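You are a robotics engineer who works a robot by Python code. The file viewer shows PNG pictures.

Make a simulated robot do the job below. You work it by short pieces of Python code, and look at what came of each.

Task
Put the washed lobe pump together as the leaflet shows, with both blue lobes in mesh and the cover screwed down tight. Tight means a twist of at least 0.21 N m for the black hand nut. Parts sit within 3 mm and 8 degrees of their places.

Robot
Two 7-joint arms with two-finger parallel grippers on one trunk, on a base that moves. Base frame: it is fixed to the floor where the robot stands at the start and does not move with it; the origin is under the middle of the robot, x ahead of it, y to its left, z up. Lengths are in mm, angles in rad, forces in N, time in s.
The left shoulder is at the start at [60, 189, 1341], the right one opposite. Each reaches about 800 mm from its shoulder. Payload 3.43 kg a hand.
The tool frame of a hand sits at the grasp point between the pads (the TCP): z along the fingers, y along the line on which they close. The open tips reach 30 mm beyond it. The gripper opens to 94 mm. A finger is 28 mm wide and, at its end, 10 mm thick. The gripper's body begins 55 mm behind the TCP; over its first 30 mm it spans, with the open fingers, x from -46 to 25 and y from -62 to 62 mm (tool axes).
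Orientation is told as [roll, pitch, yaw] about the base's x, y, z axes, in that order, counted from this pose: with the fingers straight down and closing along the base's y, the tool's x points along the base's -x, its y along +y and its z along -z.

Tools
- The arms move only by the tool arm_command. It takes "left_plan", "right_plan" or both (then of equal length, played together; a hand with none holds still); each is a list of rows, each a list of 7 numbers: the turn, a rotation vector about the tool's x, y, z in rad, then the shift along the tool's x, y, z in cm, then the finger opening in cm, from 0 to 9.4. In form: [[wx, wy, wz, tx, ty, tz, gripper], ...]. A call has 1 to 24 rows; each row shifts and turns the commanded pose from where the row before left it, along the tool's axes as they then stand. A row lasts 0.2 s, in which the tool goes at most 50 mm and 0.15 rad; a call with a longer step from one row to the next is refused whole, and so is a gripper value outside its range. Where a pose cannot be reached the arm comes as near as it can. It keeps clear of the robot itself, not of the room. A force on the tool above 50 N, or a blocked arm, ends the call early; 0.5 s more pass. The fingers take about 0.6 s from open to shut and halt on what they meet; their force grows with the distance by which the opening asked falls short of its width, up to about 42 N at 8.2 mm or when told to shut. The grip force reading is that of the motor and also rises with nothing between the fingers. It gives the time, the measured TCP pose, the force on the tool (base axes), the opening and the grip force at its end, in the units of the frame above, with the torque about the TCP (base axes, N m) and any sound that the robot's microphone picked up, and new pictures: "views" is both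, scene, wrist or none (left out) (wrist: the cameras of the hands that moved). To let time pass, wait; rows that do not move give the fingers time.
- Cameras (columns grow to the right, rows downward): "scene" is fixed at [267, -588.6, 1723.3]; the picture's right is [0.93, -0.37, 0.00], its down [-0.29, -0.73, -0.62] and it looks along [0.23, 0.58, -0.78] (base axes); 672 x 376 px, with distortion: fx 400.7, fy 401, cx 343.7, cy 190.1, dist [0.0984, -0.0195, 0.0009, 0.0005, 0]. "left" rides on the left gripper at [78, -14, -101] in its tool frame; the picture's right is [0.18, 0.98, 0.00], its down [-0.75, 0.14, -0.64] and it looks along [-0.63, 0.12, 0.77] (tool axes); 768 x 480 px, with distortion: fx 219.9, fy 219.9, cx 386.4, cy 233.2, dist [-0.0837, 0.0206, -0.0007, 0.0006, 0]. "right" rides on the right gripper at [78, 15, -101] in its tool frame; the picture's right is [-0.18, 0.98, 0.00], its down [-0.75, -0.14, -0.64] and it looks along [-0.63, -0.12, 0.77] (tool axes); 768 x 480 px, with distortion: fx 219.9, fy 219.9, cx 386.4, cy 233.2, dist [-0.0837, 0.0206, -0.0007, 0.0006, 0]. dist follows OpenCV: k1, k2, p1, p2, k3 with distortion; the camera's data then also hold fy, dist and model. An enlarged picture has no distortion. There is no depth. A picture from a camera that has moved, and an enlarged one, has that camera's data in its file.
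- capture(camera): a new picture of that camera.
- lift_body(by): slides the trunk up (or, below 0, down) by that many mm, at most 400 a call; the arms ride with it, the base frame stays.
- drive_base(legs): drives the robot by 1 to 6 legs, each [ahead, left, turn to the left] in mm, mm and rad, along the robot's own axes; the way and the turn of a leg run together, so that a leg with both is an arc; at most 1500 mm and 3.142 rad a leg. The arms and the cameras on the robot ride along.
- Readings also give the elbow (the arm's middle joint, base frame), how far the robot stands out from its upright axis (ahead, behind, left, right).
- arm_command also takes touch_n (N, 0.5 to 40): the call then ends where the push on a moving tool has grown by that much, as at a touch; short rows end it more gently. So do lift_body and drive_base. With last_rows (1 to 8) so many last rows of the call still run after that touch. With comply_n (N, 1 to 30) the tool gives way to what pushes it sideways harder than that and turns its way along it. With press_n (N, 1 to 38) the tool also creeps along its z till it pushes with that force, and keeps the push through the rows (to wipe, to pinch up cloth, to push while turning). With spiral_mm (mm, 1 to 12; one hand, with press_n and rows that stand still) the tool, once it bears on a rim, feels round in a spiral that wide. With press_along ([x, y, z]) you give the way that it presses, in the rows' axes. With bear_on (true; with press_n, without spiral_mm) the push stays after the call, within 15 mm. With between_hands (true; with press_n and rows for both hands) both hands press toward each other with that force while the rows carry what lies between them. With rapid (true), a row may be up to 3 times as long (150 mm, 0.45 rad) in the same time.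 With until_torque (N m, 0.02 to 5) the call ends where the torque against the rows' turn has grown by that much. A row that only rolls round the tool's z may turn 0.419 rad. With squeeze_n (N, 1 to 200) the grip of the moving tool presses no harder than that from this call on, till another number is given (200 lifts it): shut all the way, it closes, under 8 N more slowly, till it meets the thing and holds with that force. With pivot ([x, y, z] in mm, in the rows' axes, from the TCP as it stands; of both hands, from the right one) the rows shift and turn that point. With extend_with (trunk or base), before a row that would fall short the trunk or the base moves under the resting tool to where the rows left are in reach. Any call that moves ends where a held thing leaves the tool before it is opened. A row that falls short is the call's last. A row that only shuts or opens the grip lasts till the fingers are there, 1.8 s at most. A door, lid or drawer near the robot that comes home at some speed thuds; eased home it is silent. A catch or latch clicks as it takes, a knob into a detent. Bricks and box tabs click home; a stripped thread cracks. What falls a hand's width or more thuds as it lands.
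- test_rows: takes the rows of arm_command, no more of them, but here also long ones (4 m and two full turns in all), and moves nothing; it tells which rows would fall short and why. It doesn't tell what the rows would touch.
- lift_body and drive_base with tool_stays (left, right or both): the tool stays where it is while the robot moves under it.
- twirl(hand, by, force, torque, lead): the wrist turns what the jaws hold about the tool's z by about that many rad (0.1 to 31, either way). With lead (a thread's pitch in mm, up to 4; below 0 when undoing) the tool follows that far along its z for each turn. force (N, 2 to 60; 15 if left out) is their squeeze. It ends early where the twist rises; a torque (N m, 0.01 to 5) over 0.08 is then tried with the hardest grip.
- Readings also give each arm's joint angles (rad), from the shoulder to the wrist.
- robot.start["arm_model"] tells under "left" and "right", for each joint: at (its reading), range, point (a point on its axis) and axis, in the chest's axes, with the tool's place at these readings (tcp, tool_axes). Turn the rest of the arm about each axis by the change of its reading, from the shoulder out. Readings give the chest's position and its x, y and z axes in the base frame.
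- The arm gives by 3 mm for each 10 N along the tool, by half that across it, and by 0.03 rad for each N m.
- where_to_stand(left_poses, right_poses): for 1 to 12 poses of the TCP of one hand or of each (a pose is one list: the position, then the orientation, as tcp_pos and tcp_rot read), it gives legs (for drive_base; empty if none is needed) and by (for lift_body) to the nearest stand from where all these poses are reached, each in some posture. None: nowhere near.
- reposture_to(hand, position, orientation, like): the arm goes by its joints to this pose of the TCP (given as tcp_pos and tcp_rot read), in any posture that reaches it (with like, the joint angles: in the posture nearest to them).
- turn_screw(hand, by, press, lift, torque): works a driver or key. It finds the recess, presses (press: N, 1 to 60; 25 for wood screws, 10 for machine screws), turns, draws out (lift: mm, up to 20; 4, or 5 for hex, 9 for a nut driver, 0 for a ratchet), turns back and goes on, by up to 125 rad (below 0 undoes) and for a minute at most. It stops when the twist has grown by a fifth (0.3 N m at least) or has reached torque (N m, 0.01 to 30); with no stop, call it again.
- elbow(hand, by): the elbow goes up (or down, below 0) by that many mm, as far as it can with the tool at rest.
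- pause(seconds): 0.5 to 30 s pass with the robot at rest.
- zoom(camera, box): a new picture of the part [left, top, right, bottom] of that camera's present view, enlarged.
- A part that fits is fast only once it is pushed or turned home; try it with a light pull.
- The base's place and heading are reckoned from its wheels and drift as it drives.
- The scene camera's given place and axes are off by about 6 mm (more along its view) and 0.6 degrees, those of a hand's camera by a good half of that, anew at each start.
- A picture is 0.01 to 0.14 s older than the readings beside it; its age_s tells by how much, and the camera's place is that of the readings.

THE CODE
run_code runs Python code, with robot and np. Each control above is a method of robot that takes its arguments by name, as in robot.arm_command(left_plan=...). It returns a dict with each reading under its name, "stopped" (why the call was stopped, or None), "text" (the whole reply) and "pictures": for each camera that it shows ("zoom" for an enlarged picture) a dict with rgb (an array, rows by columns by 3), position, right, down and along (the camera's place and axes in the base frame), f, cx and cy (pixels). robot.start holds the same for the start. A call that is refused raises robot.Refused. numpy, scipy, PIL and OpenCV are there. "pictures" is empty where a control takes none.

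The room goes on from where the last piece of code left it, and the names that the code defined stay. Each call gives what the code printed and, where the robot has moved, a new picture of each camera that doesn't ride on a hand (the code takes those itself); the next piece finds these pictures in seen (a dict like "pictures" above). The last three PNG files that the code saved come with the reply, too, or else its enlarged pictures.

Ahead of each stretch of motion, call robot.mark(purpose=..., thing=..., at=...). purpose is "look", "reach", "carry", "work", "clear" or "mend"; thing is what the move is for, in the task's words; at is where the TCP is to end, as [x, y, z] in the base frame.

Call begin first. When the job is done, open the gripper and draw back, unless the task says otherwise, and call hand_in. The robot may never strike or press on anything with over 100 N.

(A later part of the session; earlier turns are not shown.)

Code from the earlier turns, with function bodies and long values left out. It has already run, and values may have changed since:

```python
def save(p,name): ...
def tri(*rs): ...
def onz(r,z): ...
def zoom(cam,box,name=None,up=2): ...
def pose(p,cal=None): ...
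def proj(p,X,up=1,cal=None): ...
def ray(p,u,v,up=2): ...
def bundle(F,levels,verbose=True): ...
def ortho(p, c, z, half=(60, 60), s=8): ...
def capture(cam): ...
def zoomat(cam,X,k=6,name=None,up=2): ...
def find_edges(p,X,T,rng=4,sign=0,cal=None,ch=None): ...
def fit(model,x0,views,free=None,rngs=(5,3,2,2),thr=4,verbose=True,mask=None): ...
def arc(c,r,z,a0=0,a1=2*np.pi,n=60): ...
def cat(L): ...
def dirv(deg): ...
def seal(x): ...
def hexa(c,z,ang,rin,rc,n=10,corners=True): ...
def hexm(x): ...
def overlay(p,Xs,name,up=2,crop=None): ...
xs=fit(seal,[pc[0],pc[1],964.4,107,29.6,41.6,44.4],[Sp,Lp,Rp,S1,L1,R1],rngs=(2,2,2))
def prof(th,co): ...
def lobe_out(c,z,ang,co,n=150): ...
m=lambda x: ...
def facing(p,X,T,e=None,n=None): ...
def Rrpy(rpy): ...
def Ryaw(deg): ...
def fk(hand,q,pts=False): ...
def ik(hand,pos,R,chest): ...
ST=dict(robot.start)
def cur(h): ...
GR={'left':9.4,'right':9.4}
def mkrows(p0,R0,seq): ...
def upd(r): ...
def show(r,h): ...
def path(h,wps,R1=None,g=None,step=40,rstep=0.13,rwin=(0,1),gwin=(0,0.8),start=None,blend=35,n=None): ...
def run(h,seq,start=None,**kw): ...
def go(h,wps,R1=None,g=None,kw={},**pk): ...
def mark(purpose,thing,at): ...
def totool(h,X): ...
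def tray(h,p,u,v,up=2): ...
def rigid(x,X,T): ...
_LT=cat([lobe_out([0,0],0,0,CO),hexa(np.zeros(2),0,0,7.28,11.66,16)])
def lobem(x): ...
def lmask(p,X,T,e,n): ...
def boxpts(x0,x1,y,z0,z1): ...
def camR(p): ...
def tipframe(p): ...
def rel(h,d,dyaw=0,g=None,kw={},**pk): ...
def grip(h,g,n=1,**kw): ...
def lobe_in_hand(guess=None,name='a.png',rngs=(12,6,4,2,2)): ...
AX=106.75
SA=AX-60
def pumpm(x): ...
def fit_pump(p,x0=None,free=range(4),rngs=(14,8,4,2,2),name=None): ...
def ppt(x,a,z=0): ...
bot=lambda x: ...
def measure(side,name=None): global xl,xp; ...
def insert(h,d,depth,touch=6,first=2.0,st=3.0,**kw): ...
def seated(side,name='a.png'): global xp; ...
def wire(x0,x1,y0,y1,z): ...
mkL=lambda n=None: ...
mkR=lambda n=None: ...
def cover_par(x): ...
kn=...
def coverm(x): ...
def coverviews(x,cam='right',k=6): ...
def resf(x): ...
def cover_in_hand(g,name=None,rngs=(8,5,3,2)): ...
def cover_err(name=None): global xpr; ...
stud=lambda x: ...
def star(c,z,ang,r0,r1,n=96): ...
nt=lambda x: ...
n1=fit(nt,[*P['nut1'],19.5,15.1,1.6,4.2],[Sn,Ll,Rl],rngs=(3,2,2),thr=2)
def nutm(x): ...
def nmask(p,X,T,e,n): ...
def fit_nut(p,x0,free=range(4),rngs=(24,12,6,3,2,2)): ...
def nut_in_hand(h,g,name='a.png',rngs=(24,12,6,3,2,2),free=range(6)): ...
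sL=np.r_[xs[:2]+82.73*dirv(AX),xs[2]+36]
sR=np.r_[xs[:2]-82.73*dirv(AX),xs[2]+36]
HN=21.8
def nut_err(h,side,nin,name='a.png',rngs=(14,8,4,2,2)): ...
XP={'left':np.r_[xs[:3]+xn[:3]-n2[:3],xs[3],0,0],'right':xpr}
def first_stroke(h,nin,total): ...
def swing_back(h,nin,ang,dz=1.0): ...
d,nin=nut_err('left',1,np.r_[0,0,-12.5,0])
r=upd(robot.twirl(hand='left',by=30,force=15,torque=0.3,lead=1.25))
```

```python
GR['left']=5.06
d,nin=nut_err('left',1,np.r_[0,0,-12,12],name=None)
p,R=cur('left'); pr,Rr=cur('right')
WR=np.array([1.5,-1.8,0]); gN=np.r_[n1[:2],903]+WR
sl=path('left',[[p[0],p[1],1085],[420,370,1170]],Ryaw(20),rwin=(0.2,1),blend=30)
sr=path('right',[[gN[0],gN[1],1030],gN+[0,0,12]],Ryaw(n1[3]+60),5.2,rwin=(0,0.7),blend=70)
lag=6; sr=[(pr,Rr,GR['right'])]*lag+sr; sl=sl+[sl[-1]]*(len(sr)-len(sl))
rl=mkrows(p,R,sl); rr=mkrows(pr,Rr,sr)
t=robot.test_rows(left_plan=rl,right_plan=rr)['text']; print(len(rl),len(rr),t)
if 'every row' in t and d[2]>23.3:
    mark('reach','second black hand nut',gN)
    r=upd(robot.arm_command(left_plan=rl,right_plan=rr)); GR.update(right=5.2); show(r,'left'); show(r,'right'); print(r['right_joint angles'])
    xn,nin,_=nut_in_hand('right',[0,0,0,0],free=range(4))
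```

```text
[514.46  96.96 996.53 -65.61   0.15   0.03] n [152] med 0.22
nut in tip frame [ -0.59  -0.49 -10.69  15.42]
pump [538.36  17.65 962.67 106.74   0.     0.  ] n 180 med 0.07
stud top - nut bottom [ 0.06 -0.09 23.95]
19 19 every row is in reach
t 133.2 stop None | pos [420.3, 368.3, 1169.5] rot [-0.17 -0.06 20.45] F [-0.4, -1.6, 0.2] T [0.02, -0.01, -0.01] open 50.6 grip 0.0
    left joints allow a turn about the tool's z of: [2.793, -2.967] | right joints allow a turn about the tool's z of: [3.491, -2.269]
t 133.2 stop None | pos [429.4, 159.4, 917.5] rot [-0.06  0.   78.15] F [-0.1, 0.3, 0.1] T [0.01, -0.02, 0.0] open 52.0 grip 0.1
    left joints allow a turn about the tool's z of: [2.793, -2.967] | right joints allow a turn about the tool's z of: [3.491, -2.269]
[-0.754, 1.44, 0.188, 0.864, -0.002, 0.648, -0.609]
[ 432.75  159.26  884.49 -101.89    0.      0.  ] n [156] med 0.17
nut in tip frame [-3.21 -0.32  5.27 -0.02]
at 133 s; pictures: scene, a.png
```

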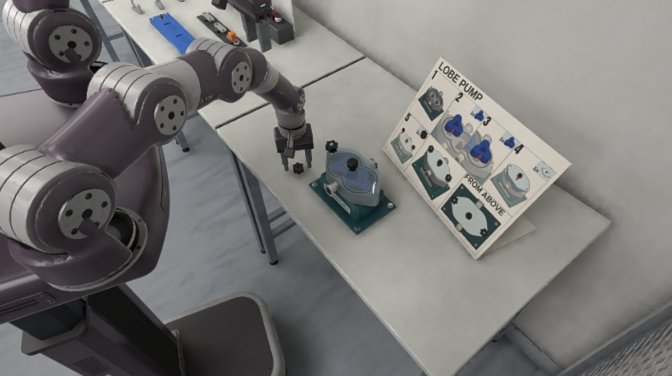

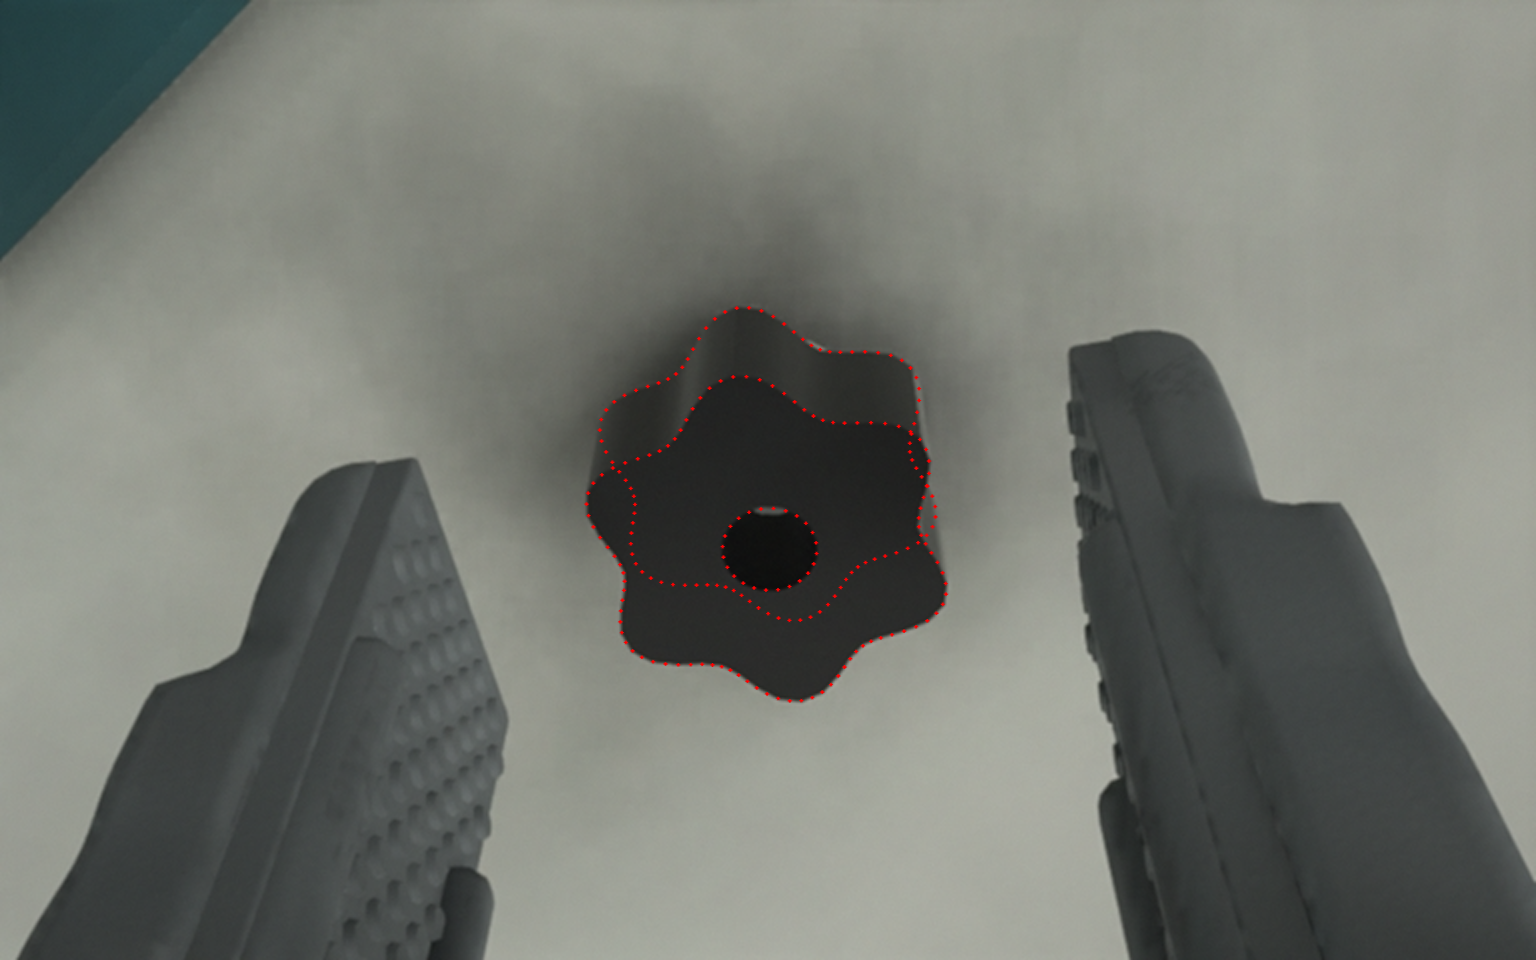

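```python
p,R=cur('right')
r=rel('right',R@np.array([nin[0]*.85,nin[1]*.85,nin[2]+12]),g=4.2,step=8)
xn,nin,_=nut_in_hand('right',[0,0,-12,0],None,free=range(4))
r=upd(robot.arm_command(right_plan=[[0,0,0,float(nin[0])*.06,float(nin[1])*.06,0,3.7],[0,0,0,0,0,0,0]],squeeze_n=20)); GR['right']=0; show(r,'right')
xn,nin,_=nut_in_hand('right',[0,0,nin[2],0],None)
p,R=cur('right'); tN=p+(sR+[0,0,HN+6]-n1[:3]); print(tN)
seq=path('right',[[p[0],p[1],1070],[tN[0],tN[1],1066],tN],Ryaw(78.1),blend=50)
t=robot.test_rows(right_plan=mkrows(p,R,seq))['text']; print(len(seq),t)
if 'every row' in t and 30<r['right_opening']<34:
    mark('carry','second black hand nut',tN-[0,0,25]); r=run('right',seq); print(r['right_joint angles'])
    XP['right']=np.r_[xs[:3]+xn[:3]-n1[:3],xs[3],0,0]
    d,nin=nut_err('right',-1,nin); Sn1=zoomat('scene',sR,12,'b.png')
```

```text
t 134.5 stop None | pos [430.2, 162.4, 897.9] rot [ 0.06  0.11 78.15] F [0.1, 0.6, 0.1] T [-0.02, -0.01, 0.01] open 41.3 grip 0.0
    right joints allow a turn about the tool's z of: [3.491, -2.269]
[ 431.56  158.65  884.73 -101.83    0.      0.  ] n [153] med 0.18
nut in tip frame [  1.06  -1.16 -13.41  -0.  ]
t 135.6 stop None | pos [430.7, 162.7, 897.6] rot [ 0.17  0.23 78.09] F [0.2, 0.0, 0.7] T [0.01, 0.04, 0.02] open 32.0 grip 20.3
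    right joints allow a turn about the tool's z of: [3.491, -2.269]
[ 430.54  160.09  884.64 -101.88   -0.13    0.43] n [148] med 0.2
nut in tip frame [  1.4   -0.01 -13.76  -0.01]
[ 559.84  -55.52 1040.14]
13 every row is in reach
t 138.6 stop None | pos [559.4, -56.1, 1042.2] rot [-0.06  0.06 78.27] F [0.1, 0.1, -0.7] T [0.01, 0.04, -0.02] open 31.8 grip 19.8
    right joints allow a turn about the tool's z of: [4.014, -1.92]
[-0.257, 1.089, 0.223, 1.07, 0.002, 0.757, -1.11]
[ 560.29  -60.   1029.82 -101.8     0.17    0.27] n [152] med 0.23
nut in tip frame [  1.36  -0.   -13.71  -0.01]
pump [536.57  19.18 965.01 106.78   0.     0.  ] n 201 med 0.09
stud top - nut bottom [ 0.16 -0.03 -7.01]
at 139 s; pictures: scene, a.png, b.png
```

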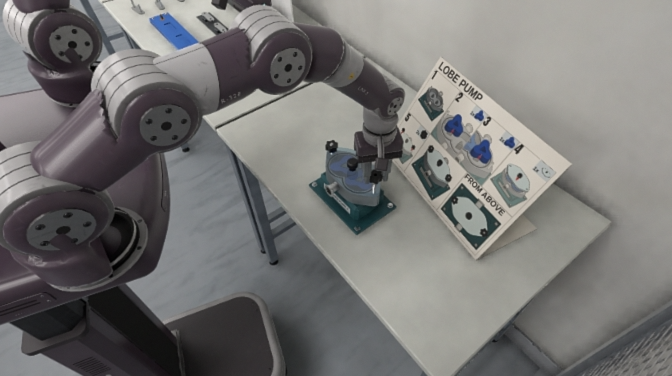

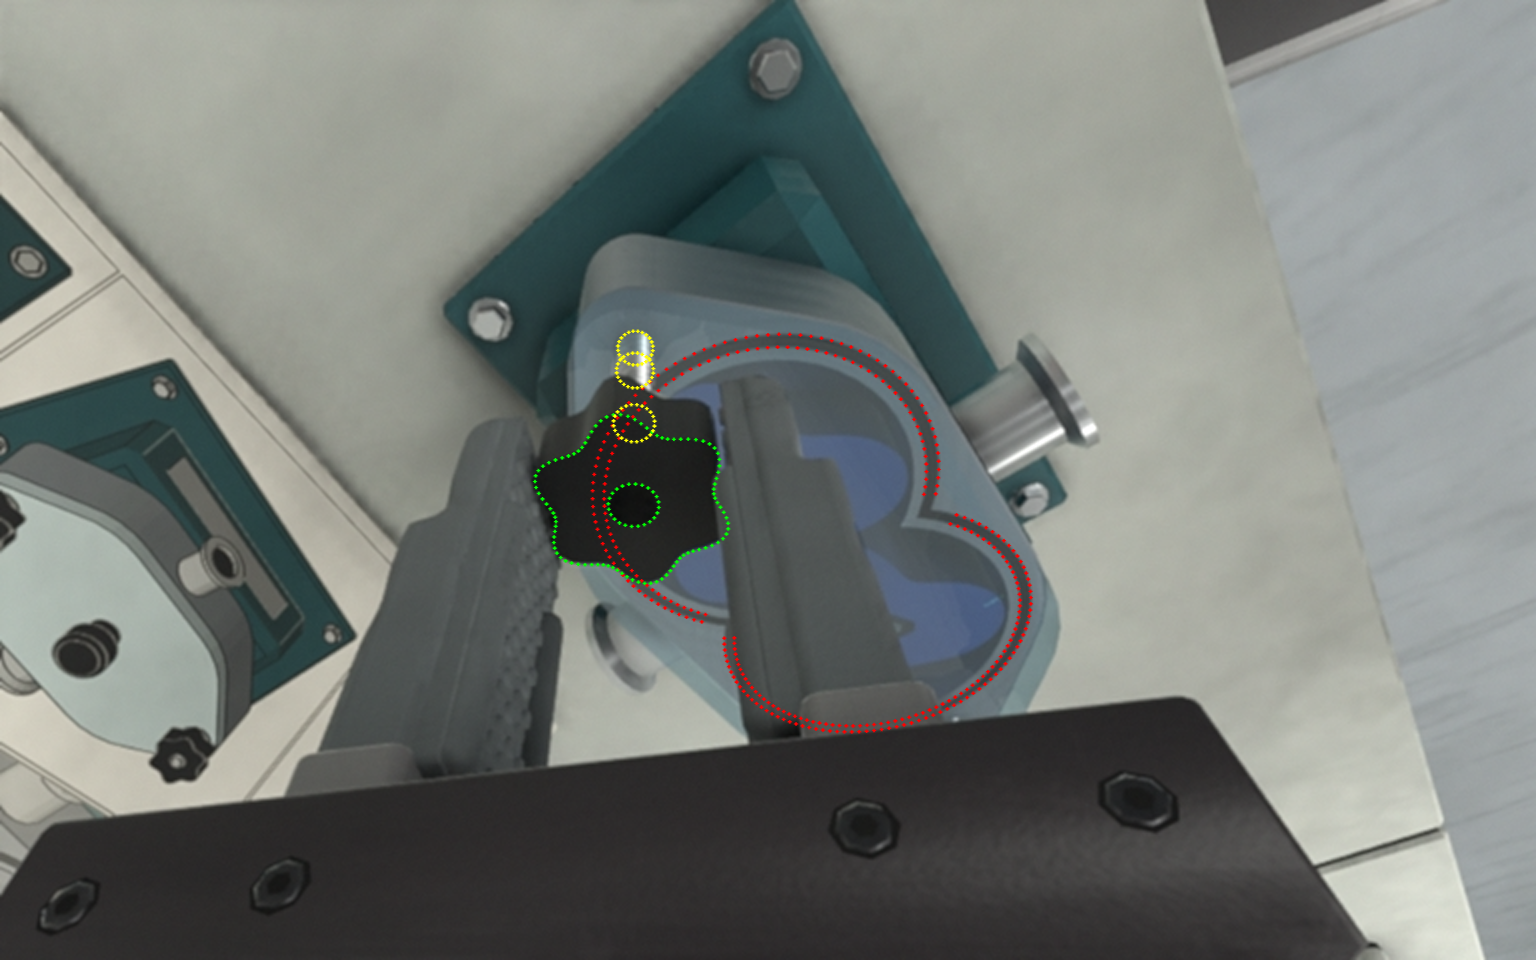

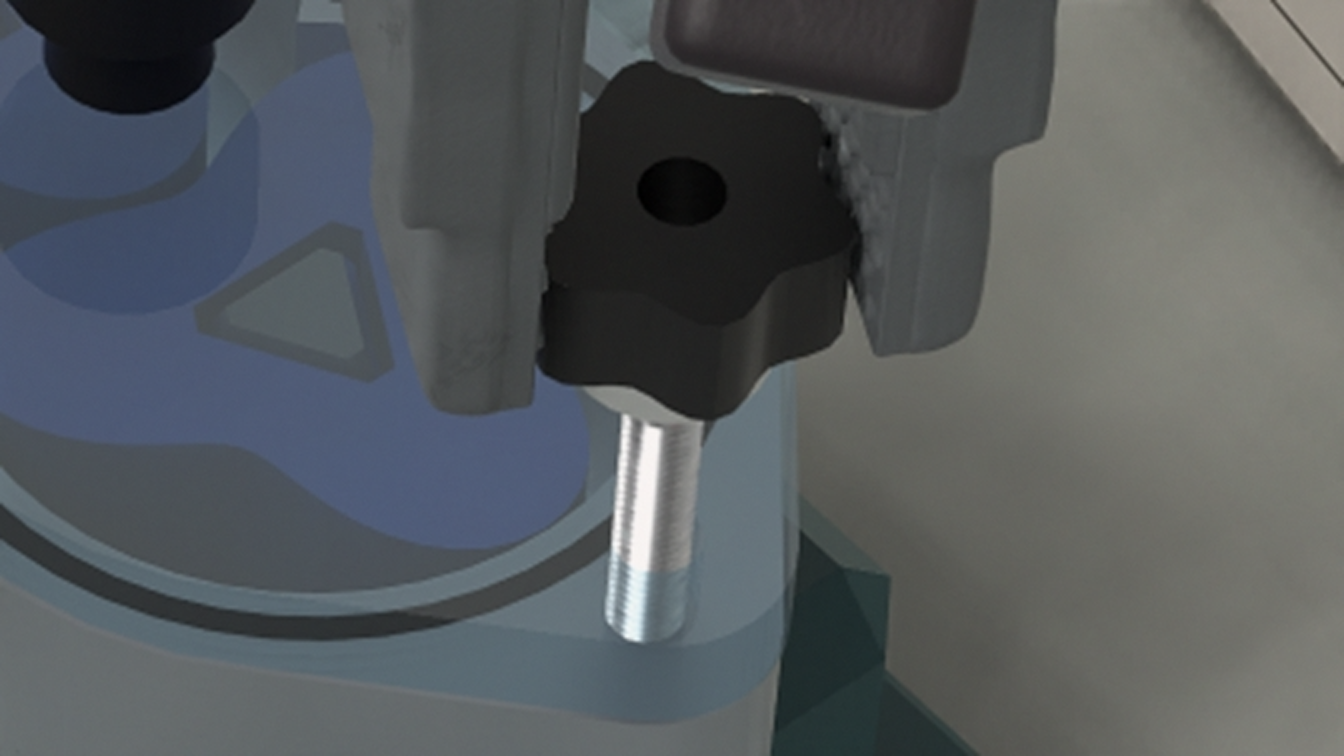

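```python
r=insert('right',d*0.7,-d[2]+23,touch=4,first=2,st=2.5)
d,nin=nut_err('right',-1,nin,name=None)
if d[2]>17.5:
    mark('work','second black hand nut',cur('right')[0]-[0,0,5])
    r=first_stroke('right',nin,3.14)
    XP['right'][:2]=[535,25]
    d,nin=nut_err('right',-1,nin)
Sn1=zoomat('scene',sR,12,'b.png')
```

```text
t 141.6 stop stopped in row 13 (right hand): the force on the tool changed by as much as was asked; the commanded pose now lies on the row's line, as far along as the tool got | pos [560.1, -55.4, 1016.6] rot [-0.06 -0.06 78.15] F [0.2, -0.8, 1.0] T [0.0, -0.05, -0.01] open 31.8 grip 20.2
    right joints allow a turn about the tool's z of: [4.014, -1.92] | stopped in row 13 (right hand): the force on the tool changed by as much as was asked; the commanded pose now lies on the row's line, as far along as the tool got
[ 560.87  -60.43 1003.5  -101.67   -0.05    0.04] n [150] med 0.22
nut in tip frame [  1.48   0.01 -13.57   0.26]
pump [537.09  18.72 964.84 106.65   0.     0.  ] n 171 med 0.07
stud top - nut bottom [-0.07 -0.11 19.14]
t 143.9 stop None | pos [560.4, -58.5, 1015.2] rot [   0.4     0.23 -102.04] F [2.0, -1.0, 2.7] T [0.07, -0.02, 0.03] open 32.2 grip 19.8
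    right joints allow a turn about the tool's z of: [0.873, -4.887]
[ 559.34  -52.81 1001.3    78.38   -0.04   -0.09] n [149] med 0.23
nut in tip frame [  1.41   0.03 -13.5    0.52]
pump [535.67  26.7  963.21 106.66   0.     0.  ] n 219 med 0.1
stud top - nut bottom [ 0.05  0.25 19.7 ]
at 144 s; pictures: scene, a.png, b.png
```

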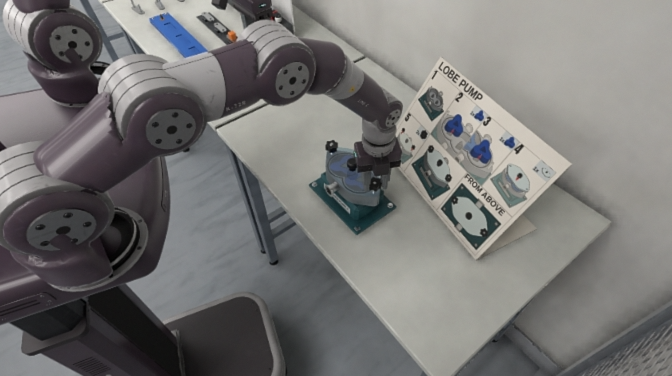

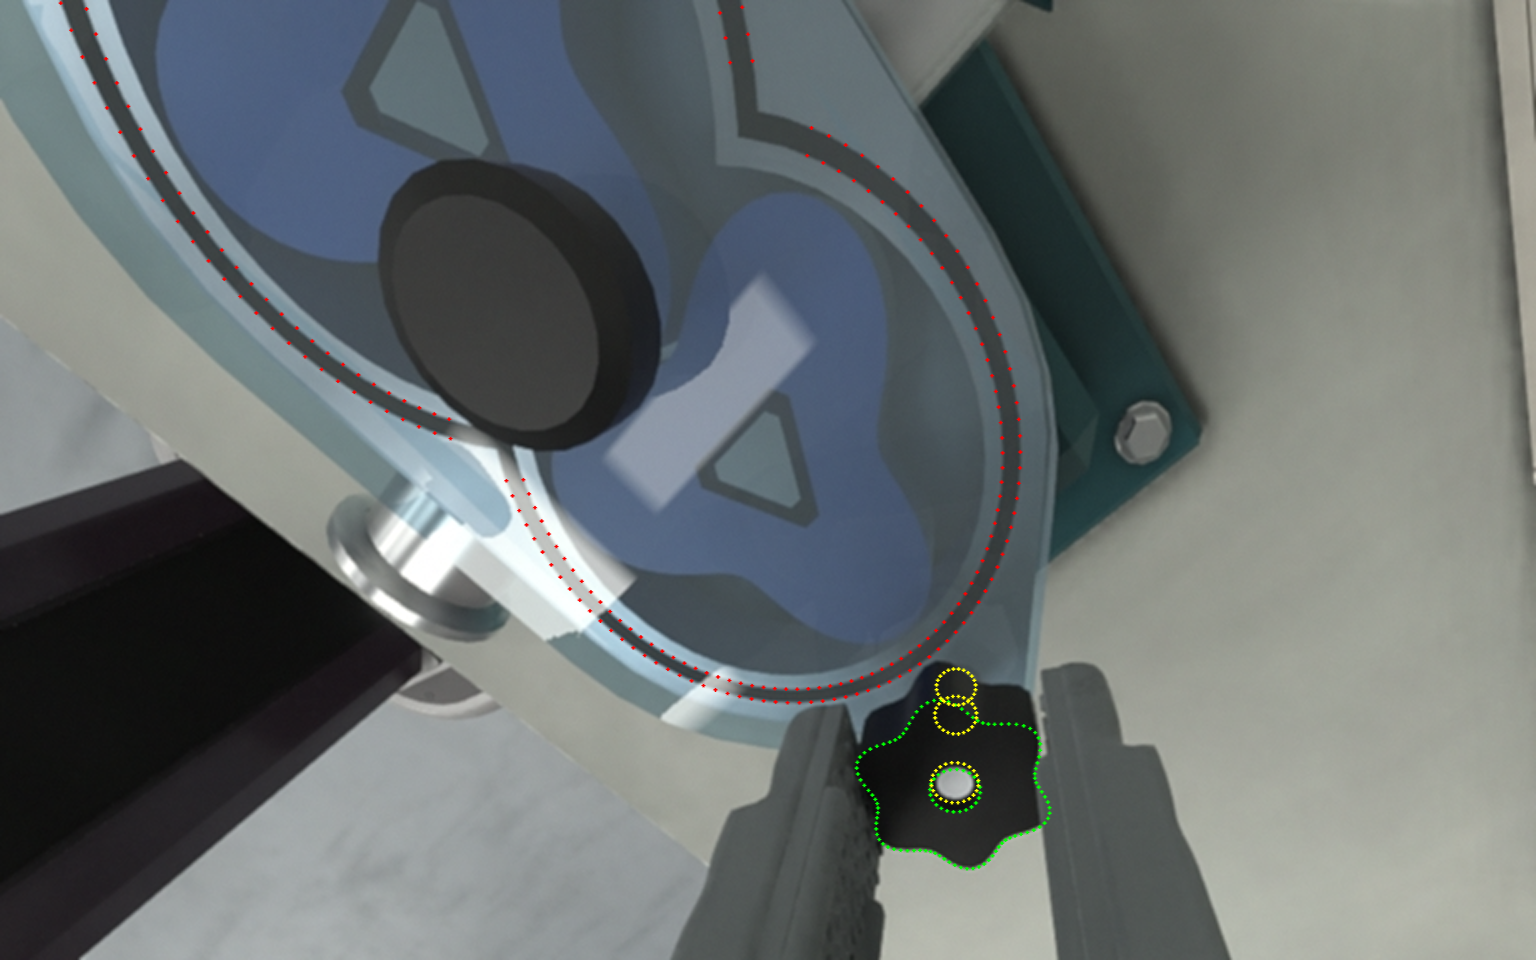

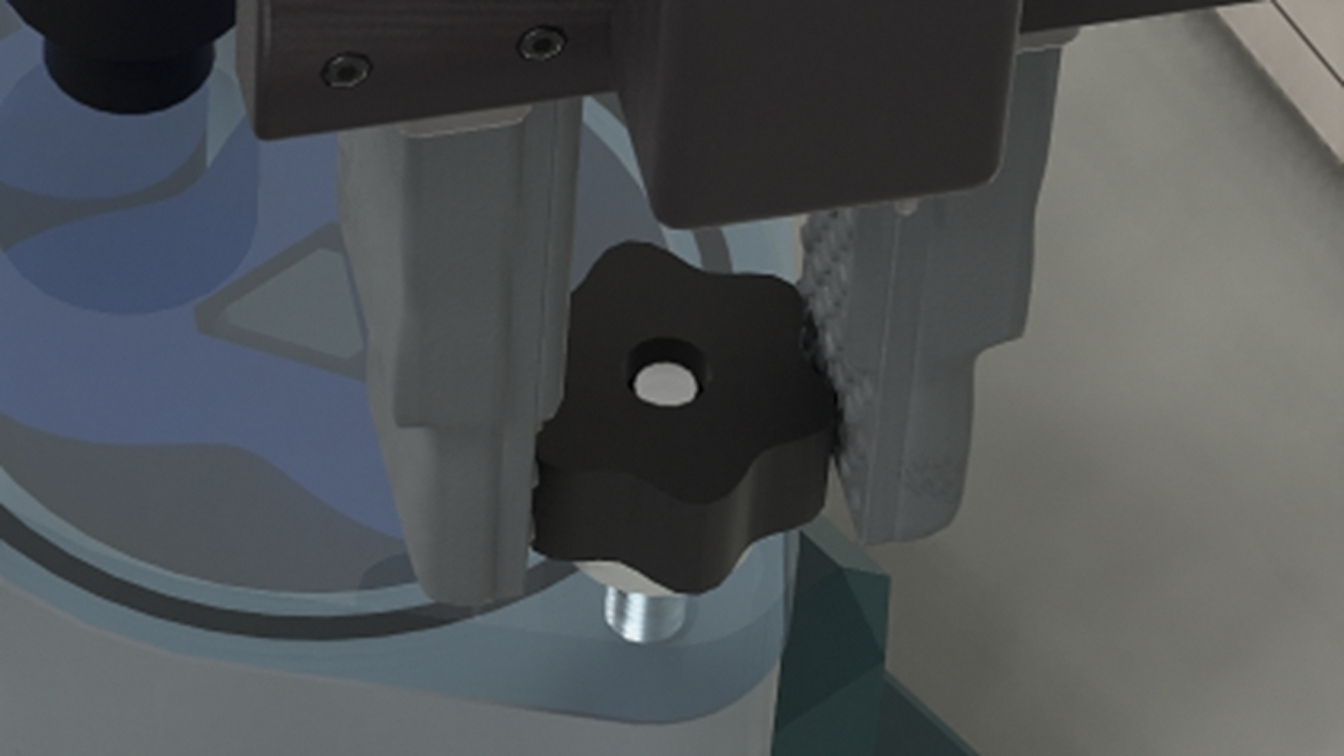

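```python
r=swing_back('right',nin,2*np.pi/3,dz=-1.0)
XP['right'][:2]=[533,21]
d,nin=nut_err('right',-1,np.r_[0,0,-13.3,0],name=None)
if np.hypot(*nin[:2])<2.5:
    r=upd(robot.arm_command(right_plan=[[0,0,0,float(nin[0])*.05,float(nin[1])*.05,0,3.7],[0,0,0,0,0,0,0]],squeeze_n=15)); show(r,'right')
    r=upd(robot.twirl(hand='right',by=30,force=15,torque=0.3,lead=1.25)); show(r,'right')
    GR['right']=r['right_opening']/10
    Sn1=zoomat('scene',np.r_[xs[:2],985],6,'b.png'); Rz=zoomat('right',sR,3,'a.png')
```

```text
t 146.2 stop None | pos [559.1, -55.6, 1015.5] rot [ 0.06 -0.06 18.33] F [0.0, -0.6, -0.1] T [0.02, 0.0, 0.0] open 41.0 grip 0.0
    right joints allow a turn about the tool's z of: [2.967, -2.793]
[ 557.45  -59.73 1001.45 -161.76   -0.07   -0.1 ] n [153] med 0.23
nut in tip frame [ -0.4   -0.66 -14.16   0.02]
pump [533.35  19.45 963.63 106.76   0.     0.  ] n 259 med 0.09
stud top - nut bottom [-0.24 -0.04 19.98]
t 147.5 stop None | pos [561.5, -56.8, 1014.5] rot [ 0.11 -0.11 18.33] F [0.7, 0.1, 0.0] T [0.06, -0.07, 0.0] open 32.4 grip 12.2
    right joints allow a turn about the tool's z of: [2.967, -2.793]
t 206.5 stop the twist at the wrist rose to the torque asked for | pos [561.4, -55.7, 1011.6] rot [-0.29 -0.8  17.48] F [-0.1, -0.9, 0.3] T [0.0, -0.02, 0.01] open 49.7 grip 0.1
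    fingers rolled: 22.986 | strokes: 10 | stopped: the twist at the wrist rose to the torque asked for
at 207 s; pictures: scene, b.png, a.png
```

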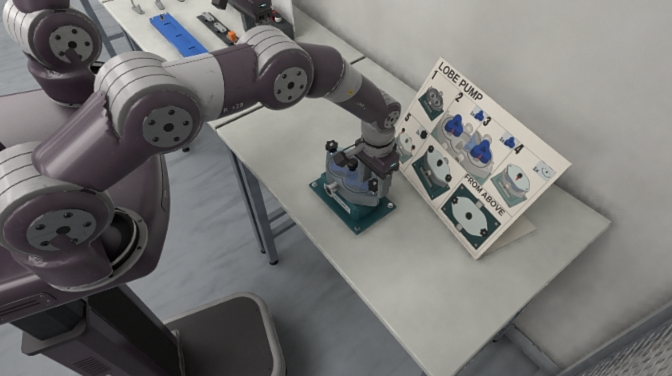

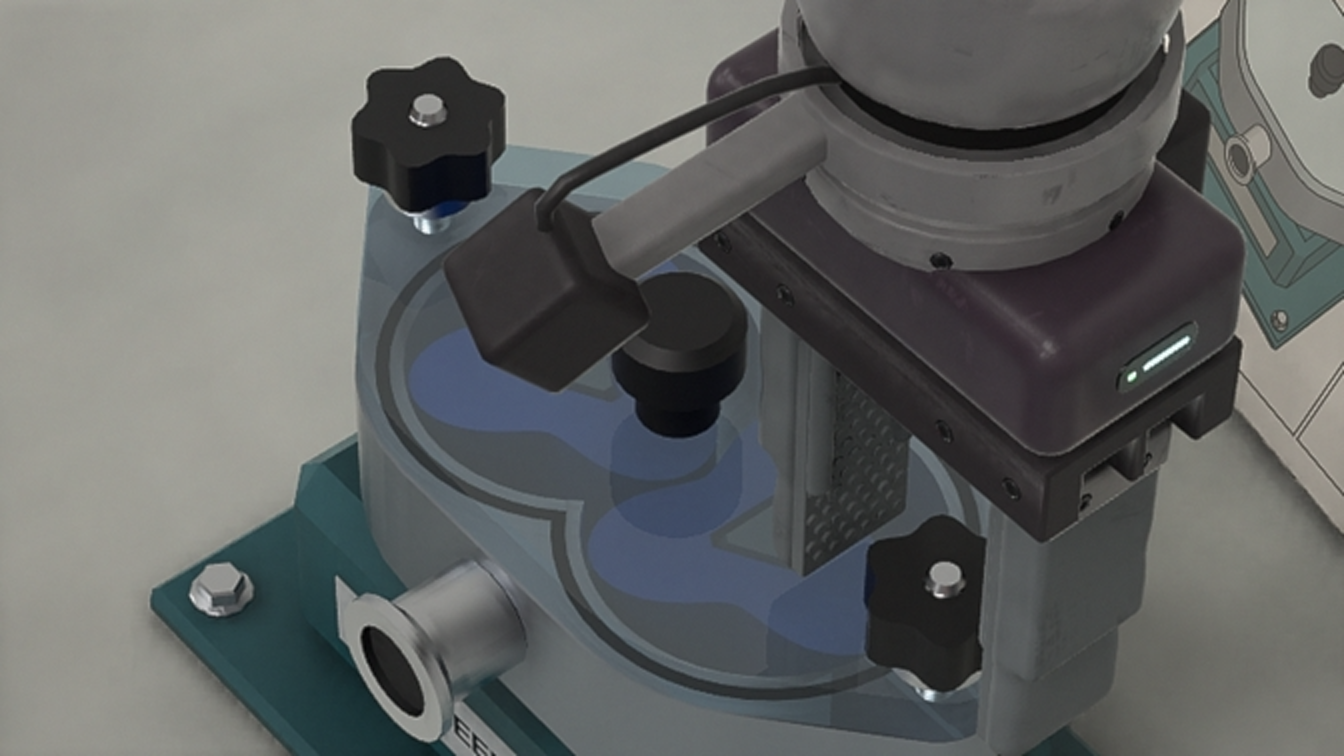

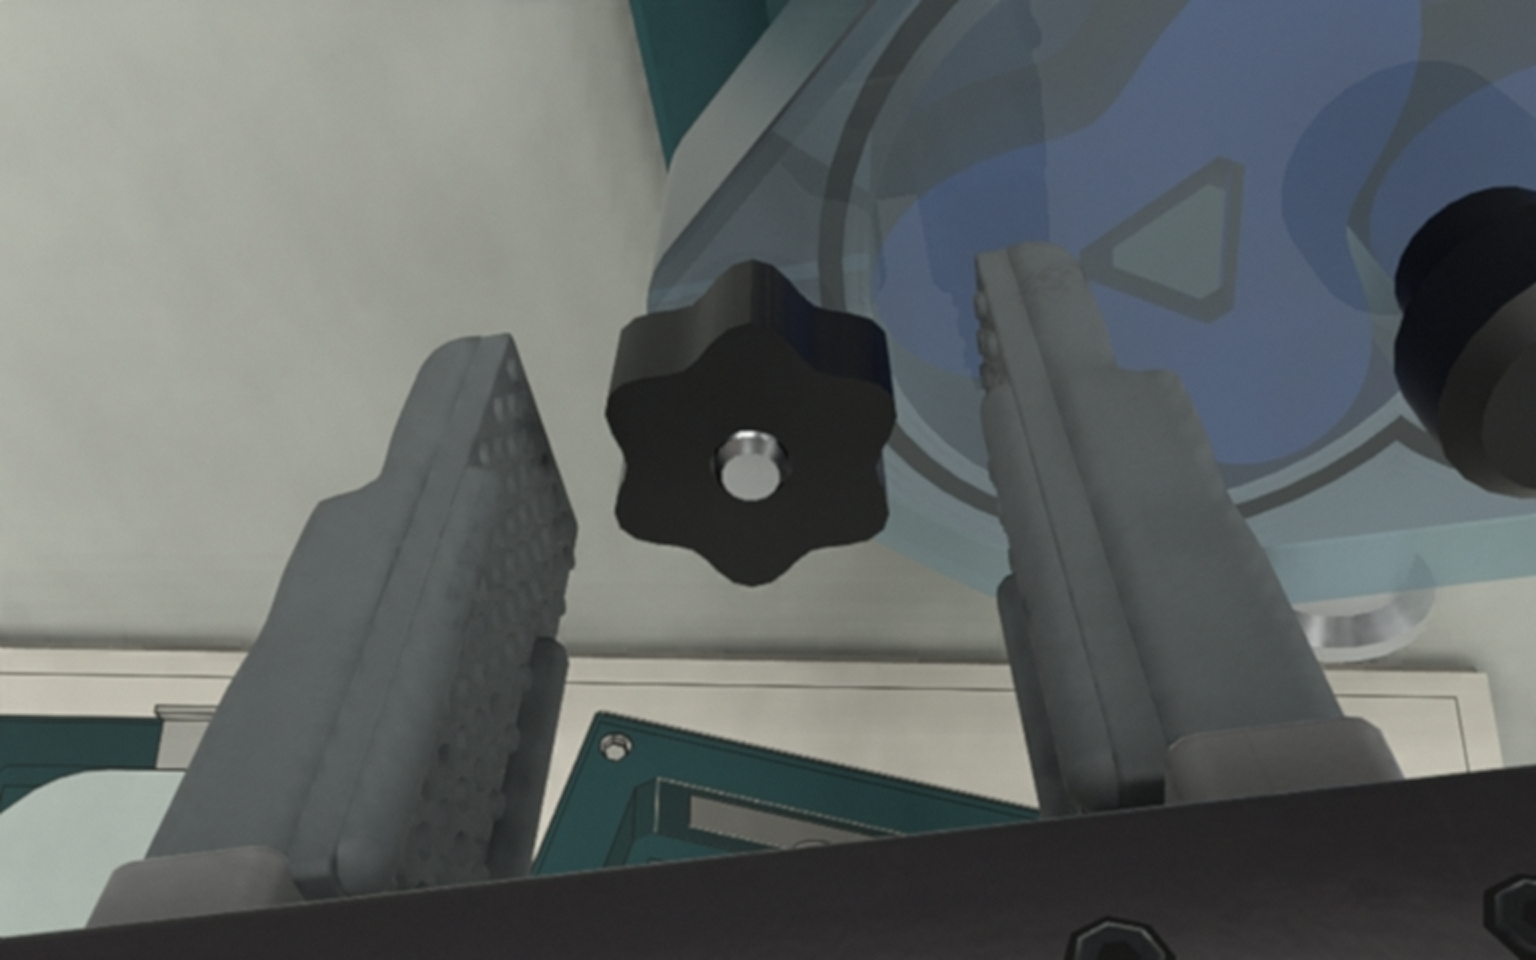

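```python
d,nin=nut_err('right',-1,np.r_[0,0,-13.3,-10],name=None)
if d[2]>23.5:
    p,R=cur('right'); e=[360,-70,1220]
    seq=path('right',[[p[0],p[1],1075],e],Ryaw(20),8.0,gwin=(0.25,1),rwin=(0.2,1),blend=25)
    t=robot.test_rows(right_plan=mkrows(p,R,seq))['text']; print(t)
    if 'every row' in t:
        mark('clear','lobe pump',e); r=run('right',seq)
        Sf=zoomat('scene',np.r_[xs[:2],975],5,'b.png'); Rf=zoomat('right',np.r_[xs[:2],975],4,'a.png'); Lf=zoomat('left',np.r_[xs[:2],975],6,'c.png')
        for q in (Sf,Rf,Lf):
            q['glass']=True; x=fit_pump(q,free=[0,1,2],rngs=(16,8,4,2,2)); q['dpos']=xs[:3]-x[:3]
        for s in (1,-1):
            c=np.r_[xs[:2]+s*xs[4]*dirv(AX),xs[2]-0.2]
            x=fit(lambda x: rigid(x,*_LT),np.r_[c,SA,0,0],[Sf,Rf],free=[0,1,3],rngs=(4,3,2),thr=2,verbose=False); print('lobe off',x[:2]-c[:2],x[3]-SA)
        x=fit(lambda x: cat([arc(x[:2],kn[0],x[2]+25.97),arc(x[:2],kn[0],x[2]+37.86),arc(x[:2],kn[3],x[2]+40.88)]),xs[:3],[Sf,Rf,Lf],thr=2,verbose=False); print('cover off',x-xs[:3])
```

```text
[ 556.59  -58.36  998.   -173.1    -0.06   -0.11] n [152] med 0.21
nut in tip frame [  0.73  -0.8  -13.86 -10.45]
pump [532.64  20.85 964.7  106.65   0.     0.  ] n 258 med 0.12
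stud top - nut bottom [-0.24 -0.05 24.51]
every row is in reach
t 209.2 stop None | pos [358.6, -72.0, 1220.5] rot [-0.23 -0.23 20.  ] F [-0.7, 0.2, 0.0] T [-0.02, -0.02, -0.01] open 79.7 grip 0.1
    right joints allow a turn about the tool's z of: [2.967, -2.967]
pump [533.03  21.93 965.5  106.77   0.     0.  ] n 289 med 0.1
pump [532.45  22.26 964.11 106.77   0.     0.  ] n 254 med 0.08
pump [532.93  21.48 963.49 106.77   0.     0.  ] n 133 med 0.2
lobe off [-0.7  -0.48] 0.1092123117941668
lobe off [-0.1  -0.67] -0.22702374468912723
cover off [ 0.83  0.1  -0.01]
at 209 s; pictures: scene, b.png, a.png, c.png
```

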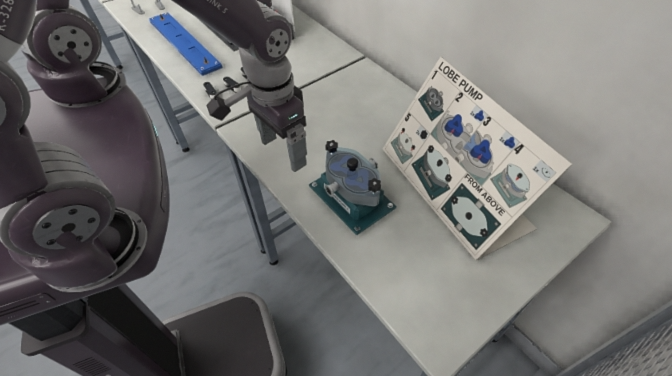

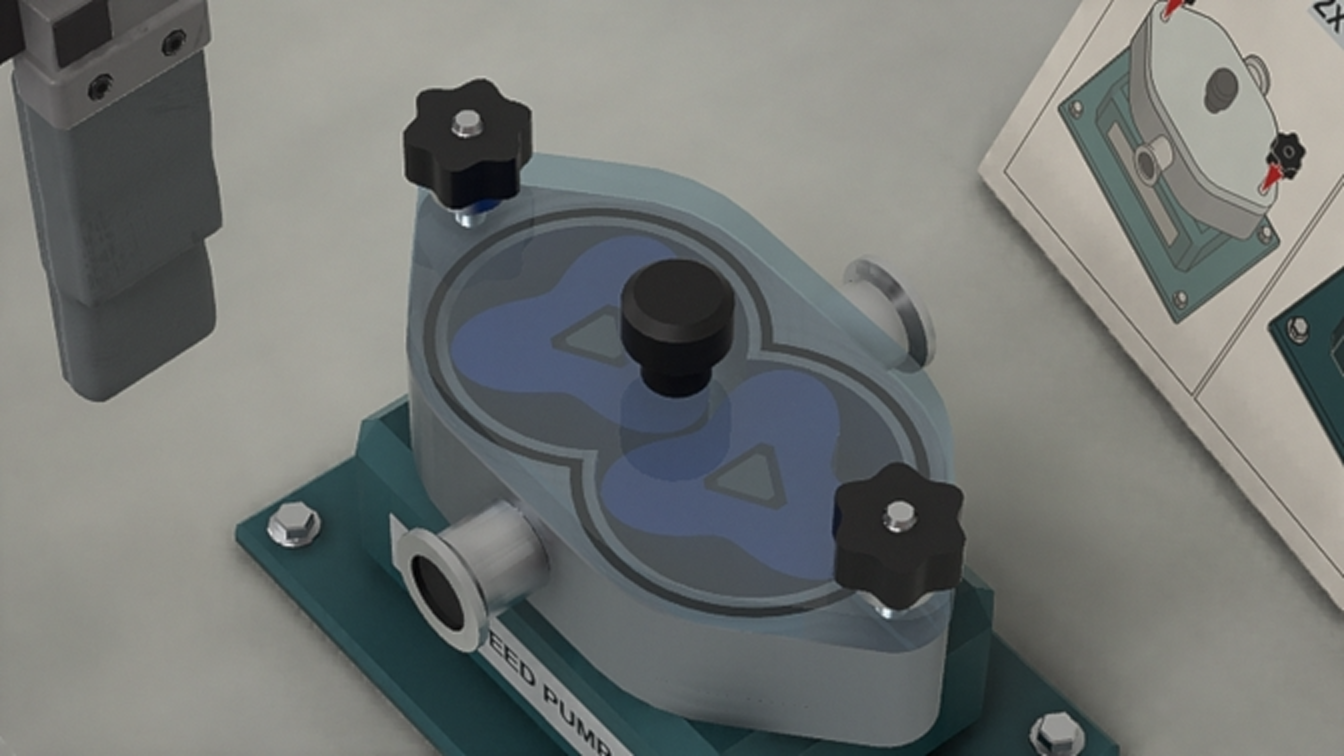

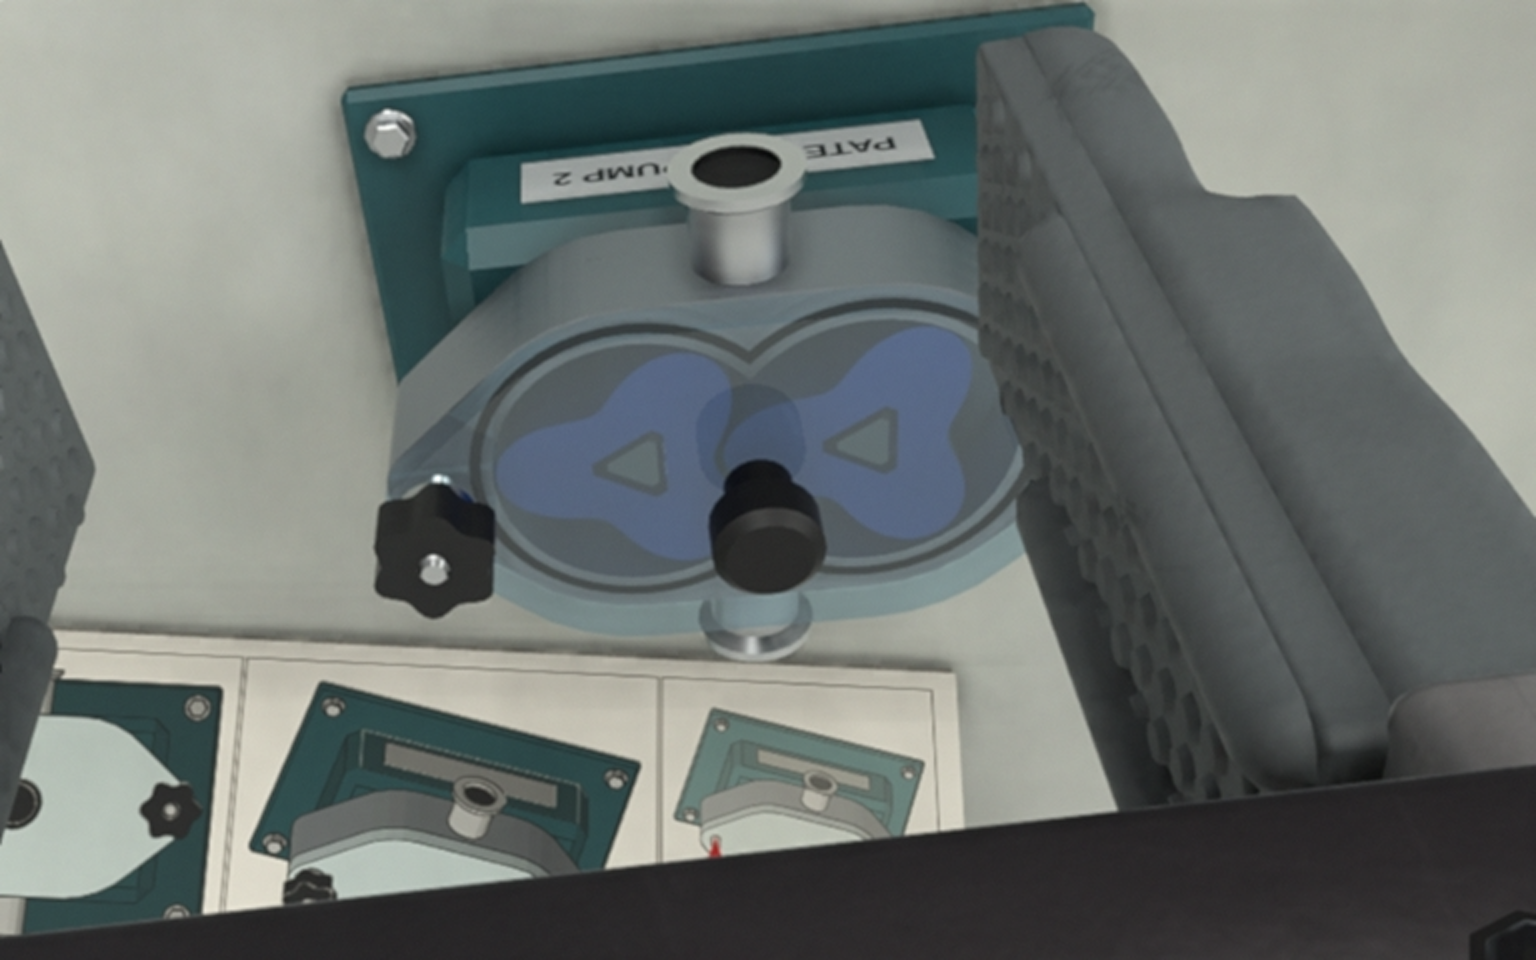

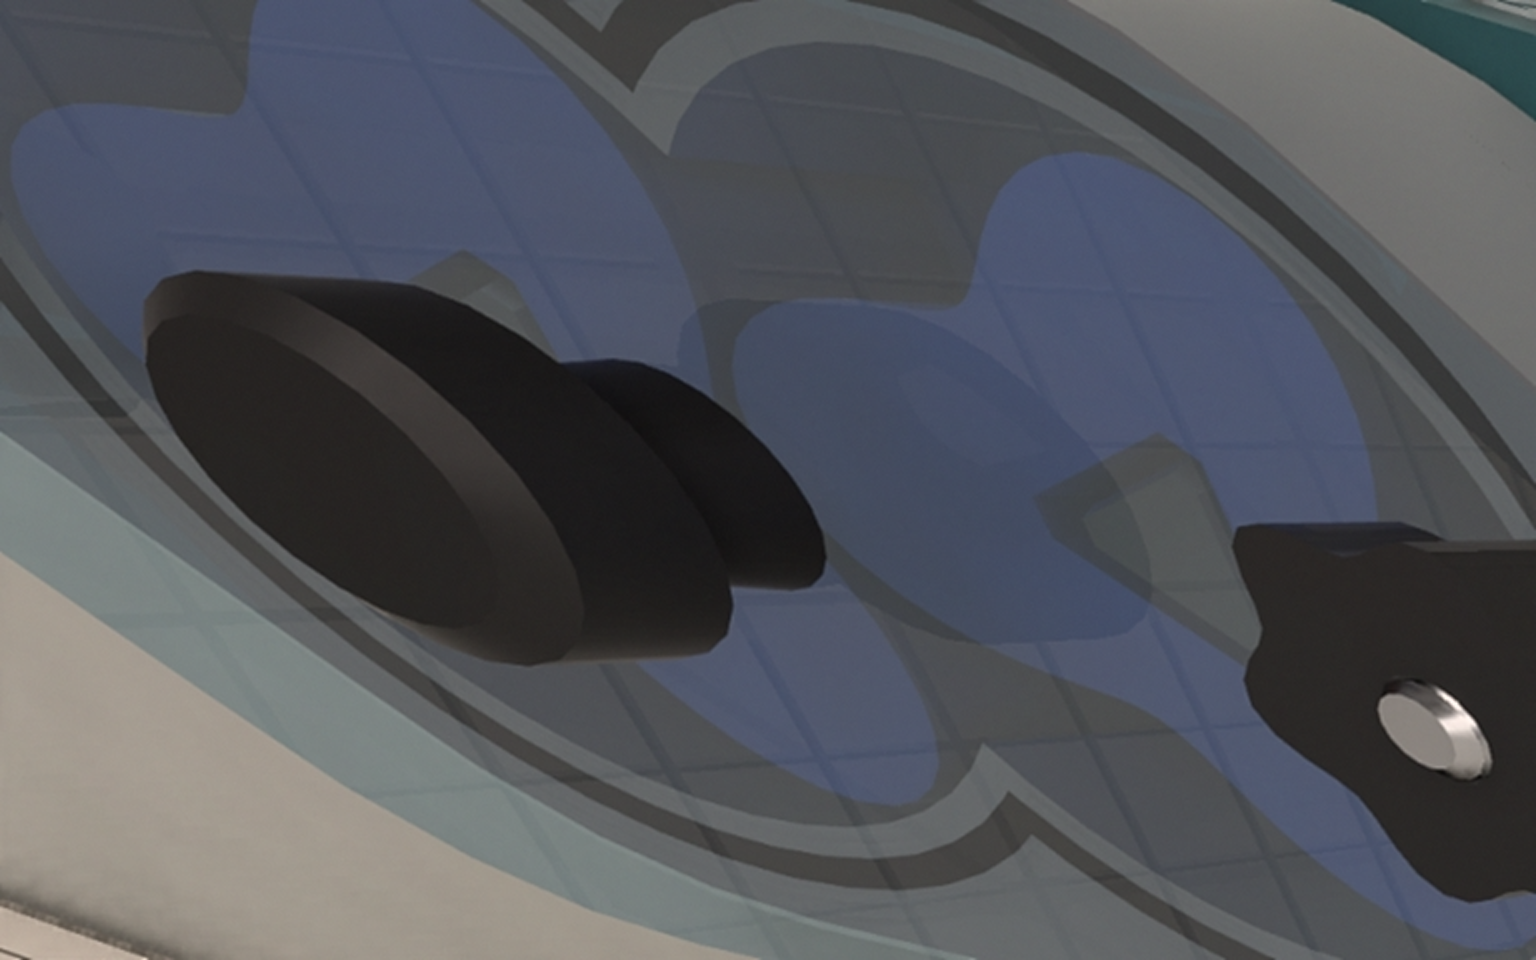

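Request:
hand_in()

```text
Handed in.
```

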